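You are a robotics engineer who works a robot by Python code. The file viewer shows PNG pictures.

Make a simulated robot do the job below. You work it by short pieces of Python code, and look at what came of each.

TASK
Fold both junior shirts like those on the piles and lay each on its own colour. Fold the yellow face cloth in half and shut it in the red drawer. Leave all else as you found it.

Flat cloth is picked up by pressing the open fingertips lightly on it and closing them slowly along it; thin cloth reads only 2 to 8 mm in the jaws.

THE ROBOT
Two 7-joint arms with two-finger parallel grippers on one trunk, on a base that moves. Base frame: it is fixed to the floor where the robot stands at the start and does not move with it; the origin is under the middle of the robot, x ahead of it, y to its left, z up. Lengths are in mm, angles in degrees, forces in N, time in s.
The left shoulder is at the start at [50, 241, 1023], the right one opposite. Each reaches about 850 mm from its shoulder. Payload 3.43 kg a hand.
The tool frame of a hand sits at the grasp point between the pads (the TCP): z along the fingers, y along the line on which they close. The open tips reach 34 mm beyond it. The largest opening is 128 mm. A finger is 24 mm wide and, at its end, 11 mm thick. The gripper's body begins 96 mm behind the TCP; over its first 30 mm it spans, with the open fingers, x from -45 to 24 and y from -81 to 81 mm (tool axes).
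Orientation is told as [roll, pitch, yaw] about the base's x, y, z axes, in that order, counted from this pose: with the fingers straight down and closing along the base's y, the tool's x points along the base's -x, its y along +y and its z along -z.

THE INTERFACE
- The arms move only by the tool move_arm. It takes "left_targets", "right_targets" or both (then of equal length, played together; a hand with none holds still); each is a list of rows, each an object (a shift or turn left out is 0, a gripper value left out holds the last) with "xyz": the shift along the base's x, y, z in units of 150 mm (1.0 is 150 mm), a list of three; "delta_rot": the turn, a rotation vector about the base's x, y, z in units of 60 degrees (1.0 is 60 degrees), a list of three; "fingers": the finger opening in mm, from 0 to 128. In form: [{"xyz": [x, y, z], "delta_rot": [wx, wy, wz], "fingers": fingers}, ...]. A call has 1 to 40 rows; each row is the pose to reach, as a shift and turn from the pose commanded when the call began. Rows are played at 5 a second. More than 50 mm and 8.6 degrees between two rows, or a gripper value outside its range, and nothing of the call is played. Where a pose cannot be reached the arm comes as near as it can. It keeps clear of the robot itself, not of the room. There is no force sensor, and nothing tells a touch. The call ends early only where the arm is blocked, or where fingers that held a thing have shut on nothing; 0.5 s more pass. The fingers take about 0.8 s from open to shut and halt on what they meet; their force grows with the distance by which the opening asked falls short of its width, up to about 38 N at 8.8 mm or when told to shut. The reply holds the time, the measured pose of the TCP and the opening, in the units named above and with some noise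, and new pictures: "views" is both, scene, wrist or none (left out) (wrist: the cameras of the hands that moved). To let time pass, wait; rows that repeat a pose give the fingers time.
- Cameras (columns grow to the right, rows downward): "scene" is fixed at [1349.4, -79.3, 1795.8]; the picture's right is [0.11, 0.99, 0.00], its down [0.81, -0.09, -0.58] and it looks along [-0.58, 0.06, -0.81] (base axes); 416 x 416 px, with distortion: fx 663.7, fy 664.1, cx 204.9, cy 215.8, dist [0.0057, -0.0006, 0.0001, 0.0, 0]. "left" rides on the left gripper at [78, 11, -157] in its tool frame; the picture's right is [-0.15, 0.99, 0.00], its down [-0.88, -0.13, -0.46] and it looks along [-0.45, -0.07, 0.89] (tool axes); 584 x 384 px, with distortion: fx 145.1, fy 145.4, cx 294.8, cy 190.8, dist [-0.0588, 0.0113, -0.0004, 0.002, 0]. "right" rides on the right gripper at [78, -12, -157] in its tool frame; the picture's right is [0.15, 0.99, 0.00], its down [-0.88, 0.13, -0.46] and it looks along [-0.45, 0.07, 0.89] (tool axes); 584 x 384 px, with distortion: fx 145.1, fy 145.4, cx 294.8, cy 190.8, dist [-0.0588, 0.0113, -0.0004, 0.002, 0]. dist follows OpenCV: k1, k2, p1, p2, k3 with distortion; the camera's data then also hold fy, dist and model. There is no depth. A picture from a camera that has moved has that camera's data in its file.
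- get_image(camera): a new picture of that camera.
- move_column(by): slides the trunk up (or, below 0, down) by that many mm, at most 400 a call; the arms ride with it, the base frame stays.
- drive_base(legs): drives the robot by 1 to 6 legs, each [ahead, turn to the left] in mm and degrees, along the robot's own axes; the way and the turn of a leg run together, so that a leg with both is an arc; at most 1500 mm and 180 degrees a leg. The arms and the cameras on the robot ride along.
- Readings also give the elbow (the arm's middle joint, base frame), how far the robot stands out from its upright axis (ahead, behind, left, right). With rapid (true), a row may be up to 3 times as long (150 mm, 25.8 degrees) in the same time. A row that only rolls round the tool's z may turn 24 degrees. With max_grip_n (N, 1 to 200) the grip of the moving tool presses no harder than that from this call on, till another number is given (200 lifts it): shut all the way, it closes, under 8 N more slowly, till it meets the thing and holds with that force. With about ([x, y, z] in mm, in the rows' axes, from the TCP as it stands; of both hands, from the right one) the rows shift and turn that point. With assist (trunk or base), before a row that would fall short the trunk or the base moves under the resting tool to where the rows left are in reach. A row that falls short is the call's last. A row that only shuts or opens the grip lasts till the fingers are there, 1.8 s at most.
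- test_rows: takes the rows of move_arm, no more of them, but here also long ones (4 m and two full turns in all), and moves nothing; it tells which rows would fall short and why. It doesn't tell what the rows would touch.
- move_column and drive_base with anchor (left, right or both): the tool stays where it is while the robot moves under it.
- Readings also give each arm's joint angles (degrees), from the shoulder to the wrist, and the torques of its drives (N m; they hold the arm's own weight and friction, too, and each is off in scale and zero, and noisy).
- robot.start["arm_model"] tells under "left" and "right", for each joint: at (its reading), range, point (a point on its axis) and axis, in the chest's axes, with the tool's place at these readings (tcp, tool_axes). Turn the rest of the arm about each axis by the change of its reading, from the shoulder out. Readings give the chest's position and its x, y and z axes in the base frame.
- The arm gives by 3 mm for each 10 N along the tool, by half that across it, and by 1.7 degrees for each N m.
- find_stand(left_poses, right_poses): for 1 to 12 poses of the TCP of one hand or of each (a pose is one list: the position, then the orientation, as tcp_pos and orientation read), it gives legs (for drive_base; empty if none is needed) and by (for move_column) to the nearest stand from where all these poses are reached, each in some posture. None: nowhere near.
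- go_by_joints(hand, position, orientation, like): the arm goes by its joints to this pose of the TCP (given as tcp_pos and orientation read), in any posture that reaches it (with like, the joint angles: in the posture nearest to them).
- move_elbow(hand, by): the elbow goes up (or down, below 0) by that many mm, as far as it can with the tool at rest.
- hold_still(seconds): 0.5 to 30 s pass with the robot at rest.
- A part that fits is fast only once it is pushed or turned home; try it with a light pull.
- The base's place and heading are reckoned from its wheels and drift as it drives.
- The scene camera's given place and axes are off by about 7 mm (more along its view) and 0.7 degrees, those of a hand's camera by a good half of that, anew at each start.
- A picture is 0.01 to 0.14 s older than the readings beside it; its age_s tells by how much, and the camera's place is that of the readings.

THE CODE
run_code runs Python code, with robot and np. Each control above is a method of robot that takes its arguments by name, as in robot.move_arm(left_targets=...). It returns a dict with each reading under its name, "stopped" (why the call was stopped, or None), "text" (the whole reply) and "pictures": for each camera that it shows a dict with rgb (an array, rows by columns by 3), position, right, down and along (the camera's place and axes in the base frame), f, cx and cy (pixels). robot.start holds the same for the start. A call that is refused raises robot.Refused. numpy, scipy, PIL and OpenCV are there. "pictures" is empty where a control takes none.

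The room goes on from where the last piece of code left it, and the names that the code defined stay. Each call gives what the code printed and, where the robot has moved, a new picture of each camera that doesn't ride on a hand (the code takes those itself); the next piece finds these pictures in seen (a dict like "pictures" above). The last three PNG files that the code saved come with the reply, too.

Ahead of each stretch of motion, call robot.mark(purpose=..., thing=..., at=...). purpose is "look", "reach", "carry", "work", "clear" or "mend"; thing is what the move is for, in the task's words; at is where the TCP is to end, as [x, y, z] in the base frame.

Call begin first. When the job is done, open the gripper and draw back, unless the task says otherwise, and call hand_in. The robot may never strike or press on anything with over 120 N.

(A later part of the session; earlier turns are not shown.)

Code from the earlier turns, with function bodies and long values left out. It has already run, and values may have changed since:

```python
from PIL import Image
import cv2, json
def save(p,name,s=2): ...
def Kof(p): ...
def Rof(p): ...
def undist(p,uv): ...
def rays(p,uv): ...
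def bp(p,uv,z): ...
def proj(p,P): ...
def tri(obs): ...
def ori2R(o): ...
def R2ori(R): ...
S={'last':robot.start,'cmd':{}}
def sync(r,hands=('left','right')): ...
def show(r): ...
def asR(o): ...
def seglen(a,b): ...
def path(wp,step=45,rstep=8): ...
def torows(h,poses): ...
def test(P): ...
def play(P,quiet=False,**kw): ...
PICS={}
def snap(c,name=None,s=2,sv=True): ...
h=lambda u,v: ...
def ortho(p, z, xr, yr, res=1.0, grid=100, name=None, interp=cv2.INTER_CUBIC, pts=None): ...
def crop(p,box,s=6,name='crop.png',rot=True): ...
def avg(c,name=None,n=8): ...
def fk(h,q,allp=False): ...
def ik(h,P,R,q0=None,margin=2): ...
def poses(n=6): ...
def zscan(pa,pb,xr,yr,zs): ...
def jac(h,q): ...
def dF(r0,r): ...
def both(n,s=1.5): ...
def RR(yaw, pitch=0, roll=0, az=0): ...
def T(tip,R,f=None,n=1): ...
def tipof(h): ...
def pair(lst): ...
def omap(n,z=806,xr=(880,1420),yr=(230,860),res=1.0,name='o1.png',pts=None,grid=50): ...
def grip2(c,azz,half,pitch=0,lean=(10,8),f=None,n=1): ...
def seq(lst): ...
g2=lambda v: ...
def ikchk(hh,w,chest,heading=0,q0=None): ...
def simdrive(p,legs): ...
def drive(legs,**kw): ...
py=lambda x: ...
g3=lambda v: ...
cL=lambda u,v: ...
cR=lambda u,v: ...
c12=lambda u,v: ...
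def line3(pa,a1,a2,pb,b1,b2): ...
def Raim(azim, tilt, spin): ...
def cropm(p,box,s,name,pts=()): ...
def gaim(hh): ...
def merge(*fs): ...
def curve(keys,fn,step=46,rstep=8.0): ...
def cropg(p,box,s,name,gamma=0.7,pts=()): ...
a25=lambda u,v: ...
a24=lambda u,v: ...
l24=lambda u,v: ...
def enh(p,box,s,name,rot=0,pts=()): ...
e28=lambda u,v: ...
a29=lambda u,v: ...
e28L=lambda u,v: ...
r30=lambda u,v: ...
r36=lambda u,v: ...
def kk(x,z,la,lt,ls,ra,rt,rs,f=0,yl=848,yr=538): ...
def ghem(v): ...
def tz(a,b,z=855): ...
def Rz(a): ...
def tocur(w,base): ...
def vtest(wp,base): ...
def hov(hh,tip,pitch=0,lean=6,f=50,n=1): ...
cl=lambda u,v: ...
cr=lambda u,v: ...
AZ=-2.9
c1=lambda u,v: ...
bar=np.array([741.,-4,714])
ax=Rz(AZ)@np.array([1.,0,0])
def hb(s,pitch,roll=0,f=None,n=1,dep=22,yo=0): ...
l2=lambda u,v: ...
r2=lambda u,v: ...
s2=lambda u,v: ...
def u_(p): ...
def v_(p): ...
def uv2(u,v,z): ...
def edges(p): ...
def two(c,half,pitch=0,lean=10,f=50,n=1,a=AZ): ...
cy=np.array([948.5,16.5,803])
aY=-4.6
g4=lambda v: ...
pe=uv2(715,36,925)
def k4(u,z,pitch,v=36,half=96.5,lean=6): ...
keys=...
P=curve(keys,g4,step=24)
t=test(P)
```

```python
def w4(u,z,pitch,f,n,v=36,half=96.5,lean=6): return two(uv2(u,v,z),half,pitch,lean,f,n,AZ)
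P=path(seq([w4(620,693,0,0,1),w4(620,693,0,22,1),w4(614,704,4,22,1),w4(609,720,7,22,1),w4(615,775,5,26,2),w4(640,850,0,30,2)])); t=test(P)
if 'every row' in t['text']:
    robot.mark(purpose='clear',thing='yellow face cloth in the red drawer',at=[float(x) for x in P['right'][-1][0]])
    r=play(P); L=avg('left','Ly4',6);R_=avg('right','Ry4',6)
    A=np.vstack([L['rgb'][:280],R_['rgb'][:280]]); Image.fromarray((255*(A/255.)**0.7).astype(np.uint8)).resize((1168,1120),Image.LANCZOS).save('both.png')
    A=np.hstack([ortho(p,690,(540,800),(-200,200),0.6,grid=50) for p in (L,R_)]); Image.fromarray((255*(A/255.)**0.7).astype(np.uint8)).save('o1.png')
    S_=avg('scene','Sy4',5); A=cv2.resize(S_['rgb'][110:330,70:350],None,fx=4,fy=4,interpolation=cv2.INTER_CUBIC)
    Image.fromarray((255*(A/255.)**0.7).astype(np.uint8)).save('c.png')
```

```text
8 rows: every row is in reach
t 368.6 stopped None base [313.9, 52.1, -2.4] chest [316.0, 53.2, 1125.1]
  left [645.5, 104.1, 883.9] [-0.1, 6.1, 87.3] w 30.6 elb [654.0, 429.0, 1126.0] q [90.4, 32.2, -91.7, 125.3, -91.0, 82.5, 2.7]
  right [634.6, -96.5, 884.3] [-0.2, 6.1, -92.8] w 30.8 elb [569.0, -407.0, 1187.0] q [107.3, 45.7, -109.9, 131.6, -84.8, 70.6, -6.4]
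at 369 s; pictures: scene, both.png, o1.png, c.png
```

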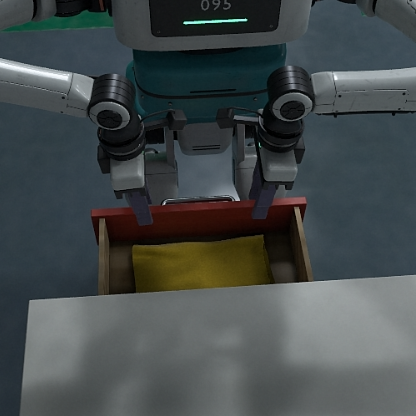

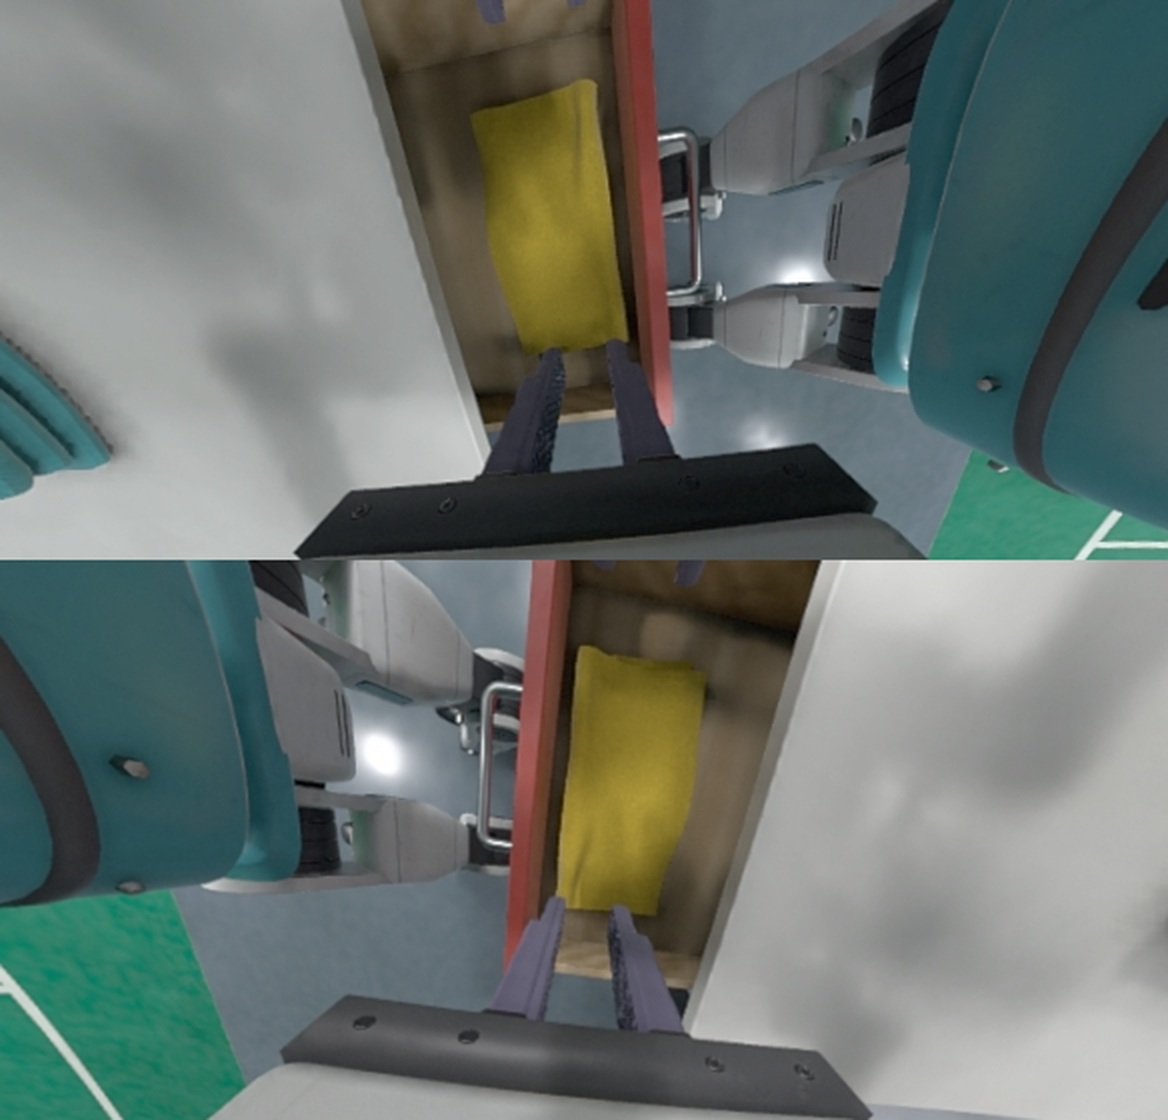

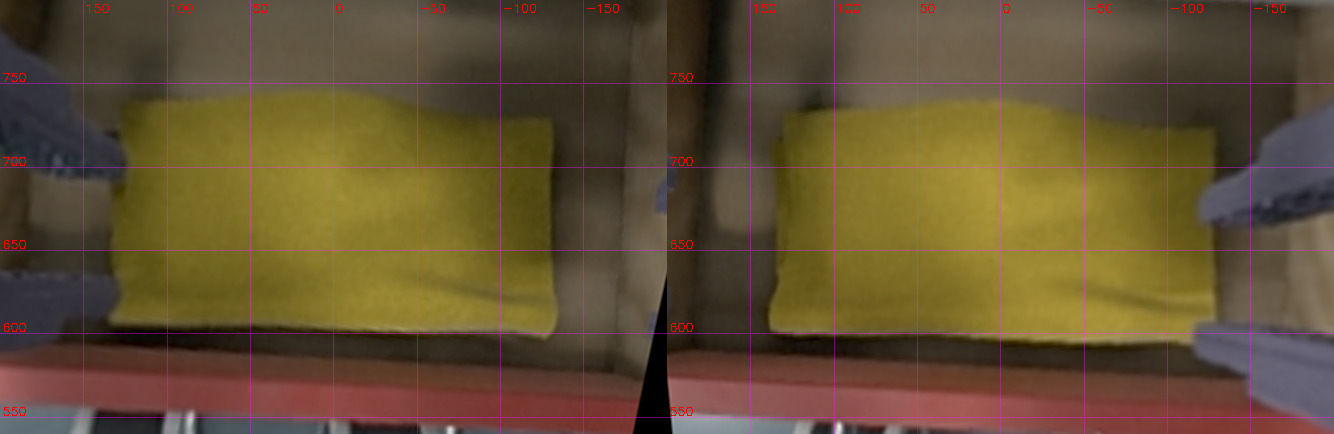

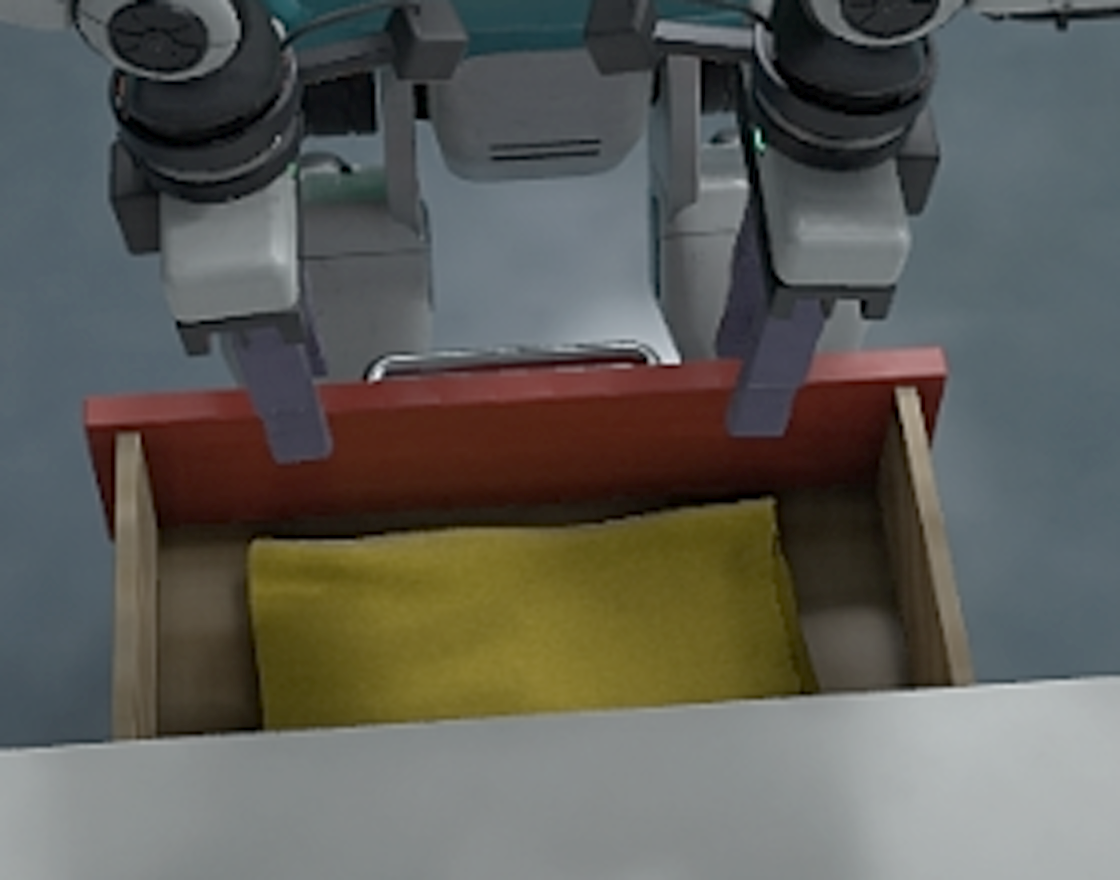

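```python
L=PICS['Ly4'];R_=PICS['Ry4']
a1=tri([(L,h(694,289)),(R_,h(488,689-560))]); a2=tri([(L,h(690,135)),(R_,h(484,838-560))])
print(a1,u_(a1[0]),a2,u_(a2[0]))
print([u_(bp(L,h(696,210),714)),u_(bp(R_,h(485,765-560),714))], u_(bar-219*ax))
lt=tipof('left')
wR=[T([575,-45,835],RR(-90,2,3,AZ),26,2),hb(219,6,0,24,2,dep=-70),hb(219,6,0,24,2,dep=-15),hb(219,6,0,24,2)]
wL=[T([660,170,890],RR(90,0,-6,AZ),40,2),T([690,235,940],RR(90,0,-6,AZ),50,2),T([700,245,955],RR(90,0,-6,AZ),50,2),T([700,245,955],RR(90,0,-6,AZ),50,2)]
P=path({'left':wL,'right':wR}); t=test(P)
P2=path({'right':wR+[hb(180,4,0,0,2),hb(110,-9,0,0,3),hb(40,-22,0,0,3),hb(-10,-25,0,0,3)],'left':wL+[wL[-1]]*4}); t2=test(P2)
```

```text
(array([524.2,  83.9, 716.7]), [array([ 1.8, -0.4]), array([2.1, 0.3])]) 519.2627400077531 (array([525.4, -51.3, 740.3]), [array([ 1.4, -0.5]), array([1.2, 0.1])]) 527.3688712165684
[518.0386017189777, 514.5361405839383] 521.2534154337889
8 rows: every row is in reach
19 rows: every row is in reach
at 369 s; pictures: scene
```

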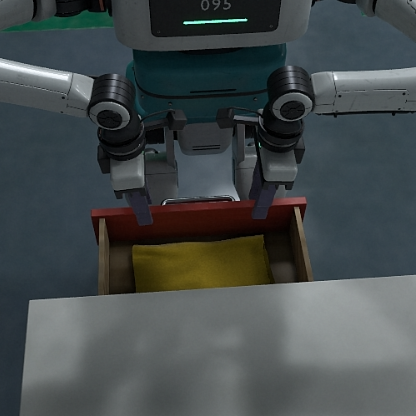

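```python
wR=[T([570,-40,835],RR(-90,2,3,AZ),28,2),hb(220,6,0,28,2,dep=-70),hb(221,6,0,28,2,dep=-16)]
wL=[T([660,170,890],RR(90,0,-6,AZ),40,2),T([690,235,940],RR(90,0,-6,AZ),50,2),T([700,245,955],RR(90,0,-6,AZ),50,2)]
P=path({'left':wL,'right':wR}); t=test(P)
if 'every row' in t['text']:
    robot.mark(purpose='reach',thing='red drawer: its handle',at=[float(x) for x in P['right'][-1][0]])
    r=play(P); R_=avg('right','Rd5',4)
    A=cv2.resize(R_['rgb'][60:240,210:390],None,fx=5,fy=5,interpolation=cv2.INTER_CUBIC)
    Image.fromarray((255*(A/255.)**0.75).astype(np.uint8)).save('c.png')
```

```text
6 rows: every row is in reach
t 370.3 stopped None base [313.9, 52.1, -2.4] chest [315.9, 53.1, 1125.4]
  left [700.0, 249.3, 989.5] [0.2, 6.3, 87.1] w 49.5 elb [565.0, 536.0, 1162.0] q [100.6, 57.5, -82.7, 119.6, -73.8, 95.6, -26.4]
  right [524.4, 7.3, 763.0] [-6.1, 0.2, -93.1] w 27.7 elb [662.0, -246.0, 1119.0] q [90.6, 11.4, -118.9, 128.1, -102.5, 64.1, 28.7]
at 370 s; pictures: scene, c.png
```

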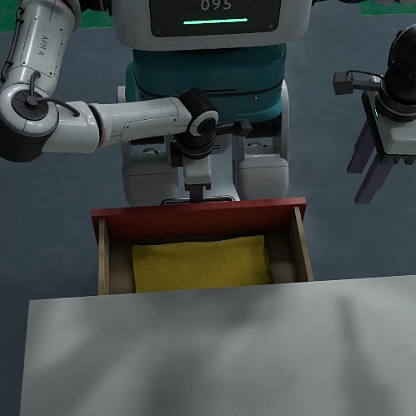

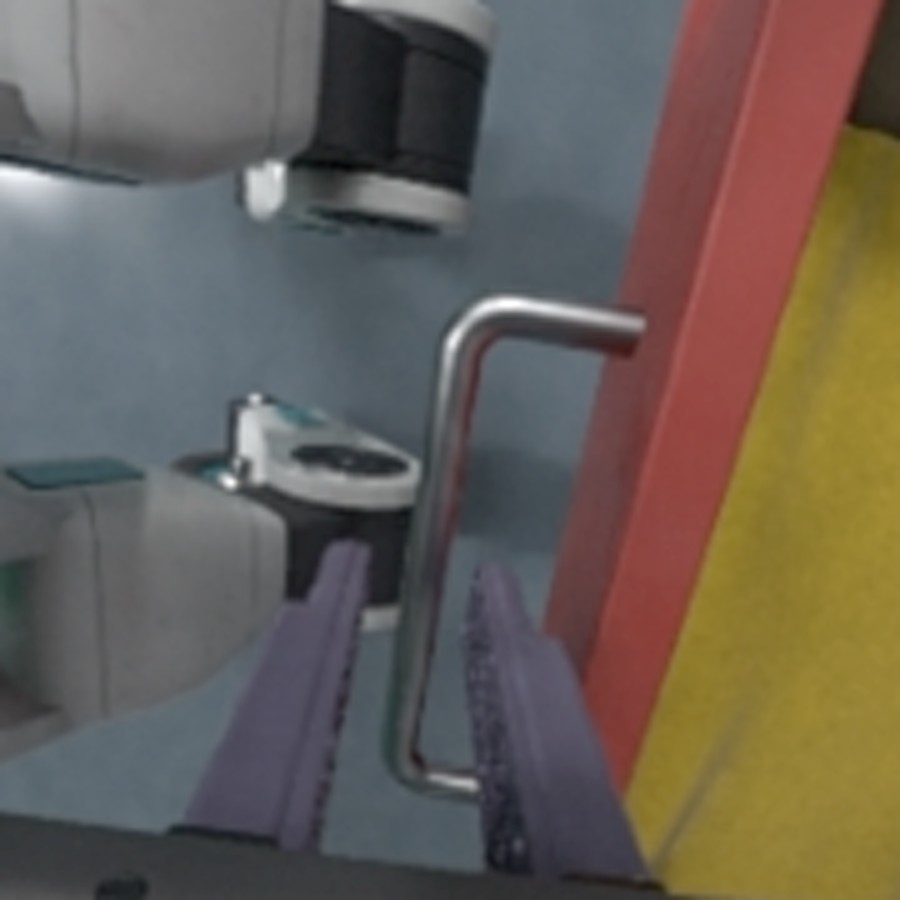

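```python
P=path({'right':[hb(220.5,6,0,28,2)]}); r=play(P,quiet=True); e=np.linalg.norm(np.array(r['right_tcp_pos'])-P['right'][-1][0]); print(e)
if e<4:
    robot.mark(purpose='work',thing='red drawer: push it shut',at=[float(x) for x in hb(0,-25)[0]])
    r=play(path({'right':[hb(220.5,6,0,0,1)]}),quiet=True); print('grip',r['right_grip_width'],r['right_tcp_pos'])
    if 6<r['right_grip_width']<20:
        P=path({'right':[hb(190,3,0,0,2),hb(110,-11,0,0,3),hb(35,-23,0,0,3),hb(5,-25,0,0,2),hb(-16,-25,0,0,3)]})
        r=robot.move_arm(right_targets=torows('right',P['right'])); S['last']=r; S['cmd']['right']=list(P['right'][-1]); show(r)
        print(r['stopped'],np.array(r['right_tcp_pos'])-P['right'][-1][0],r['right_joint torques'],'tcp at shut:',hb(0,-25)[0])
a,b=both('d6')
```

```text
0.9188334321080618
grip 11.7 [522.9, 7.4, 725.3]
t 374.7 stopped None base [313.7, 52.1, -2.4] chest [313.7, 53.2, 1129.6]
  left [698.0, 248.9, 990.1] [0.0, 6.3, 87.0] w 49.5 elb [565.0, 536.0, 1164.1] q [100.1, 57.6, -83.0, 120.0, -74.4, 95.1, -26.4]
  right [736.0, -2.7, 725.2] [23.4, 0.0, -92.2] w 11.7 elb [663.0, -239.0, 1122.0] q [90.8, 9.7, -128.1, 107.4, -128.4, 61.3, 25.6]
None [-15.9   1.9   0.3] [17.22, 3.32, 7.64, -7.18, -6.55, 1.96, 0.12] tcp at shut: [735.9  -3.7 724.9]
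at 375 s; pictures: scene, both.png
```

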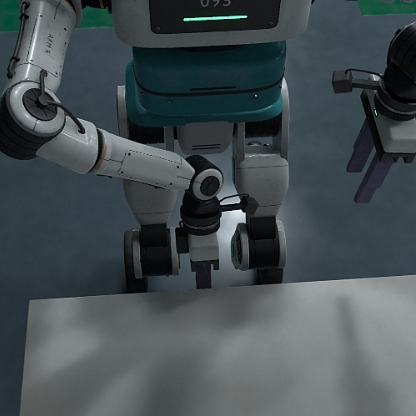

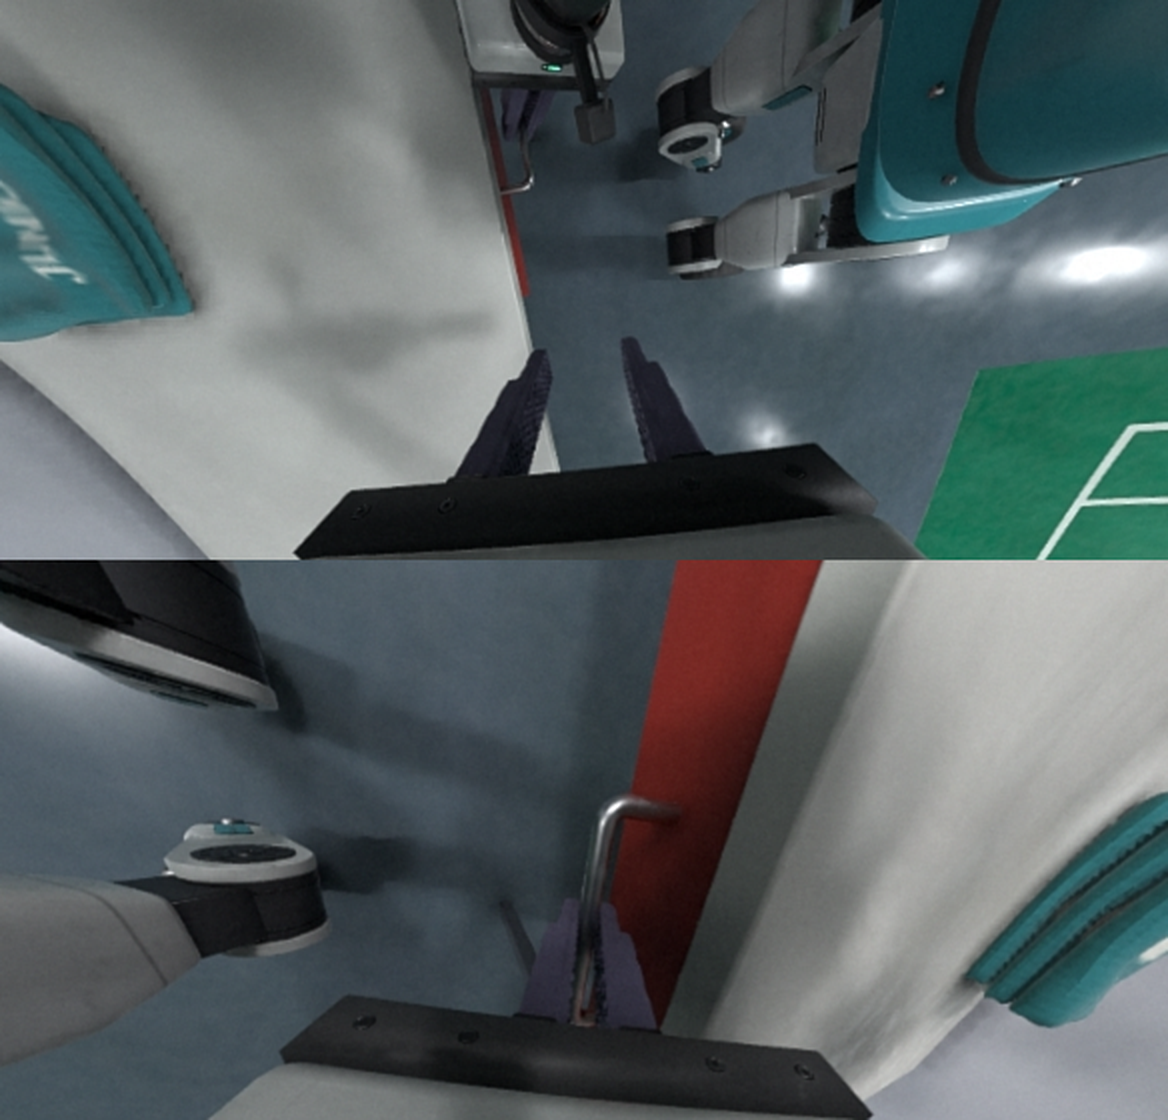

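```python
robot.mark(purpose='clear',thing='red drawer',at=[660,-150,985])
r=play(path({'right':[hb(-1.5,-25,0,0,1),hb(-1.5,-25,0,28,1)]}),quiet=True); print(r['right_tcp_pos'],r['right_grip_width'])
P=path({'right':[hb(-0.5,-25,0,28,2,dep=-35),hb(5,-25,0,34,1,dep=-80),T([675,-70,880],RR(-90,-18,3,AZ),50,2),T([680,-150,955],RR(-90,-10,6,AZ),60,2)]}); t=test(P)
if 'every row' in t['text']:
    r=play(P); L=avg('left','Lf',8);R_=avg('right','Rf',8)
    A=np.vstack([L['rgb'][:280],R_['rgb'][:280]]); Image.fromarray((255*(A/255.)**0.8).astype(np.uint8)).resize((1168,1120),Image.LANCZOS).save('both.png')
    A=np.hstack([ortho(PICS[k],862,(1120,1520),(-160,200),0.6,grid=50) for k in ('Ly2','Ry2')]); Image.fromarray((255*(A/255.)**0.8).astype(np.uint8)).save('o1.png')
```

```text
[737.3, -3.6, 725.4] 27.7
10 rows: every row is in reach
t 378.1 stopped None base [313.9, 52.1, -2.4] chest [316.0, 53.3, 1126.0]
  left [699.9, 249.1, 989.1] [0.1, 6.3, 87.1] w 49.5 elb [564.0, 536.0, 1165.0] q [101.7, 57.6, -84.2, 119.7, -73.6, 94.8, -26.5]
  right [672.6, -153.0, 988.7] [9.6, 6.5, -91.9] w 59.6 elb [498.0, -447.0, 1228.0] q [126.0, 57.4, -109.2, 130.5, -75.0, 77.6, -19.7]
at 378 s; pictures: scene, both.png, o1.png
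```

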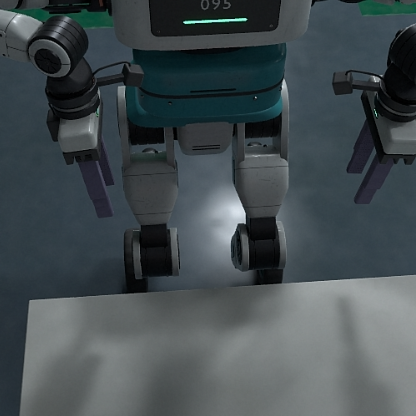

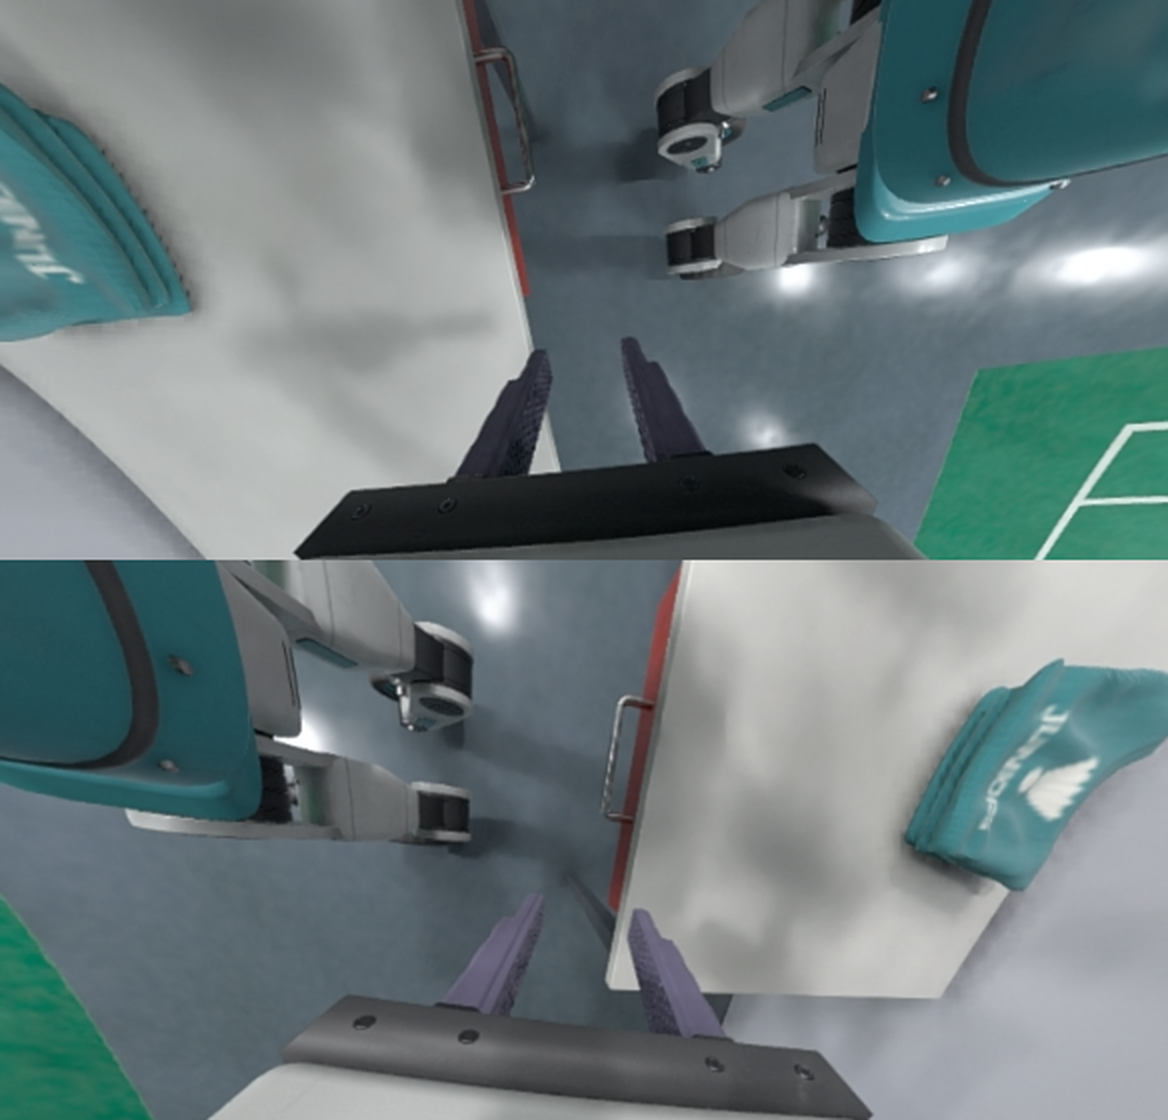

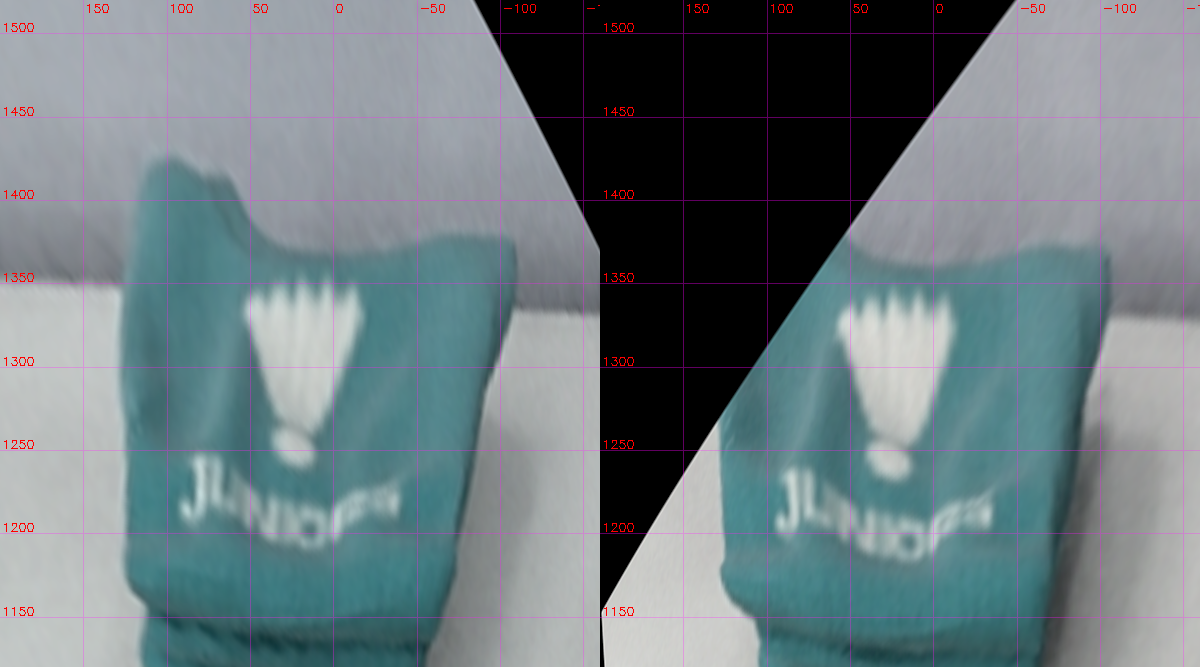

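```python
L=PICS['Lf'];R_=PICS['Rf']
print('bar now',u_(bp(L,h(522,118),714)),u_(bp(R_,h(613,760-560),714)))
print('edge now',u_(bp(L,h(483,110),803)),u_(bp(R_,h(650,760-560),803)))
L0=PICS['Ld0']; print('bar at first',u_(bp(L0,h(554,110),714)),'edge',u_(bp(L0,h(521,110),803)))
a=PICS['Ly0'];b=PICS['Ry0']
print('cork',tri([(a,h(164,321)),(b,h(1052,822-560))]))
print('J',tri([(a,h(238,387)),(b,h(1088,697-560))]))
print('fold L corner',tri([(a,h(240,432)),(b,h(1074,606-560))]))
A=np.hstack([ortho(PICS[k],860,(1130,1470),(-140,180),0.55,grid=50) for k in ('Ly0','Ry0')]); Image.fromarray((255*(A/255.)**0.75).astype(np.uint8)).save('o1.png')
A=np.hstack([cv2.resize(a['rgb'][50:240,0:190],None,fx=3.5,fy=3.5,interpolation=cv2.INTER_CUBIC),cv2.resize(b['rgb'][20:210,394:584],None,fx=3.5,fy=3.5,interpolation=cv2.INTER_CUBIC)]); Image.fromarray((255*(A/255.)**0.75).astype(np.uint8)).save('c.png')
```

```text
bar now 738.4086846560373 738.0973167302063
edge now 762.7978677040019 759.3850194567929
bar at first 739.2047060047863 edge 765.0509828962588
cork (array([1253.7,   25.4,  857.8]), [array([ 2.9, -0.3]), array([ 3.7, -0.2])])
J (array([1201.4,   85.7,  873.7]), [array([ 1.5, -0.4]), array([ 3.5, -0.9])])
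fold L corner (array([1138.1,  105.1,  910.9]), [array([14.5, -8.4]), array([ 56.5, -31.6])])
at 378 s; pictures: o1.png, c.png
```

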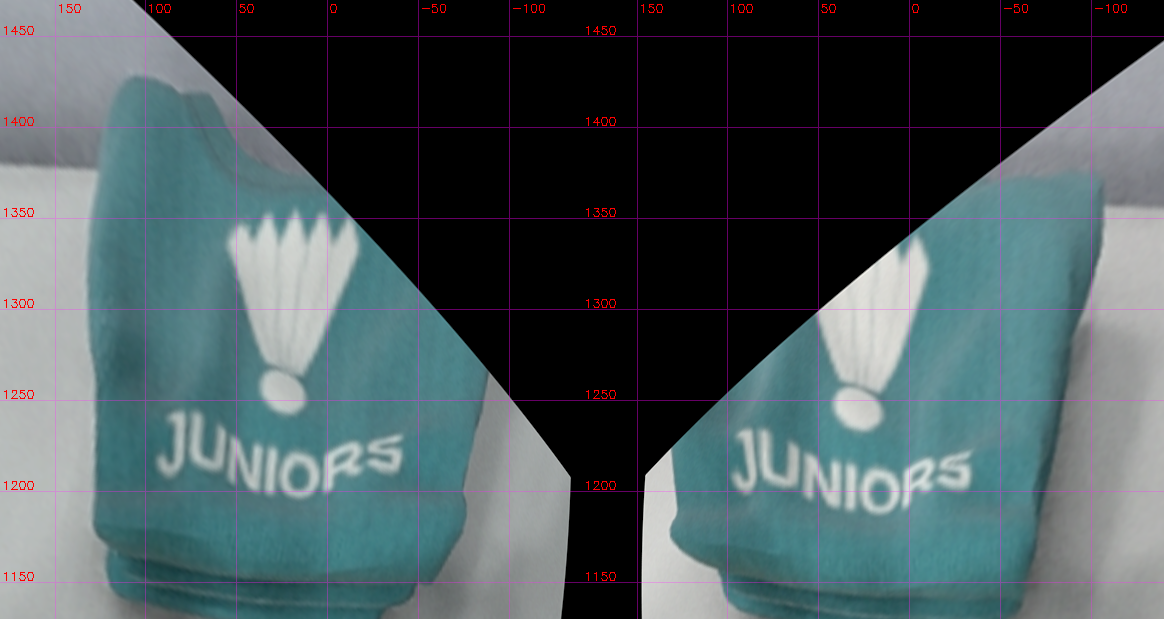

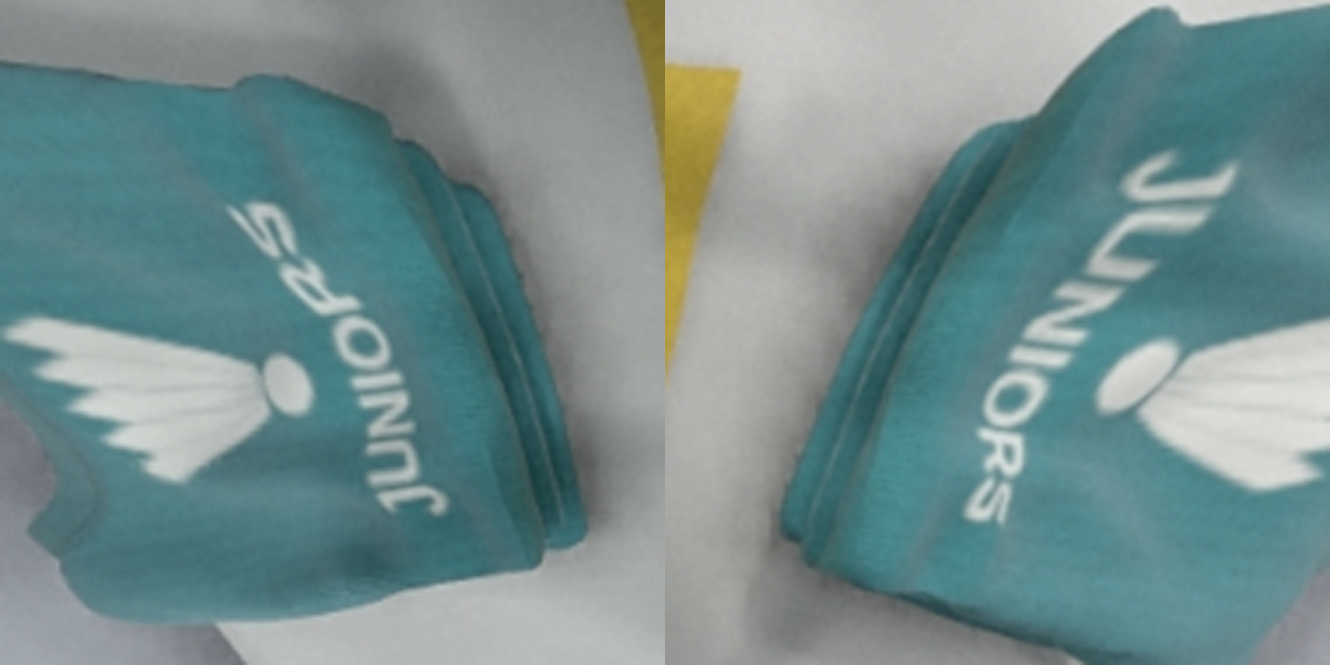

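Request:
hand_in()

```text
Handed in.
```

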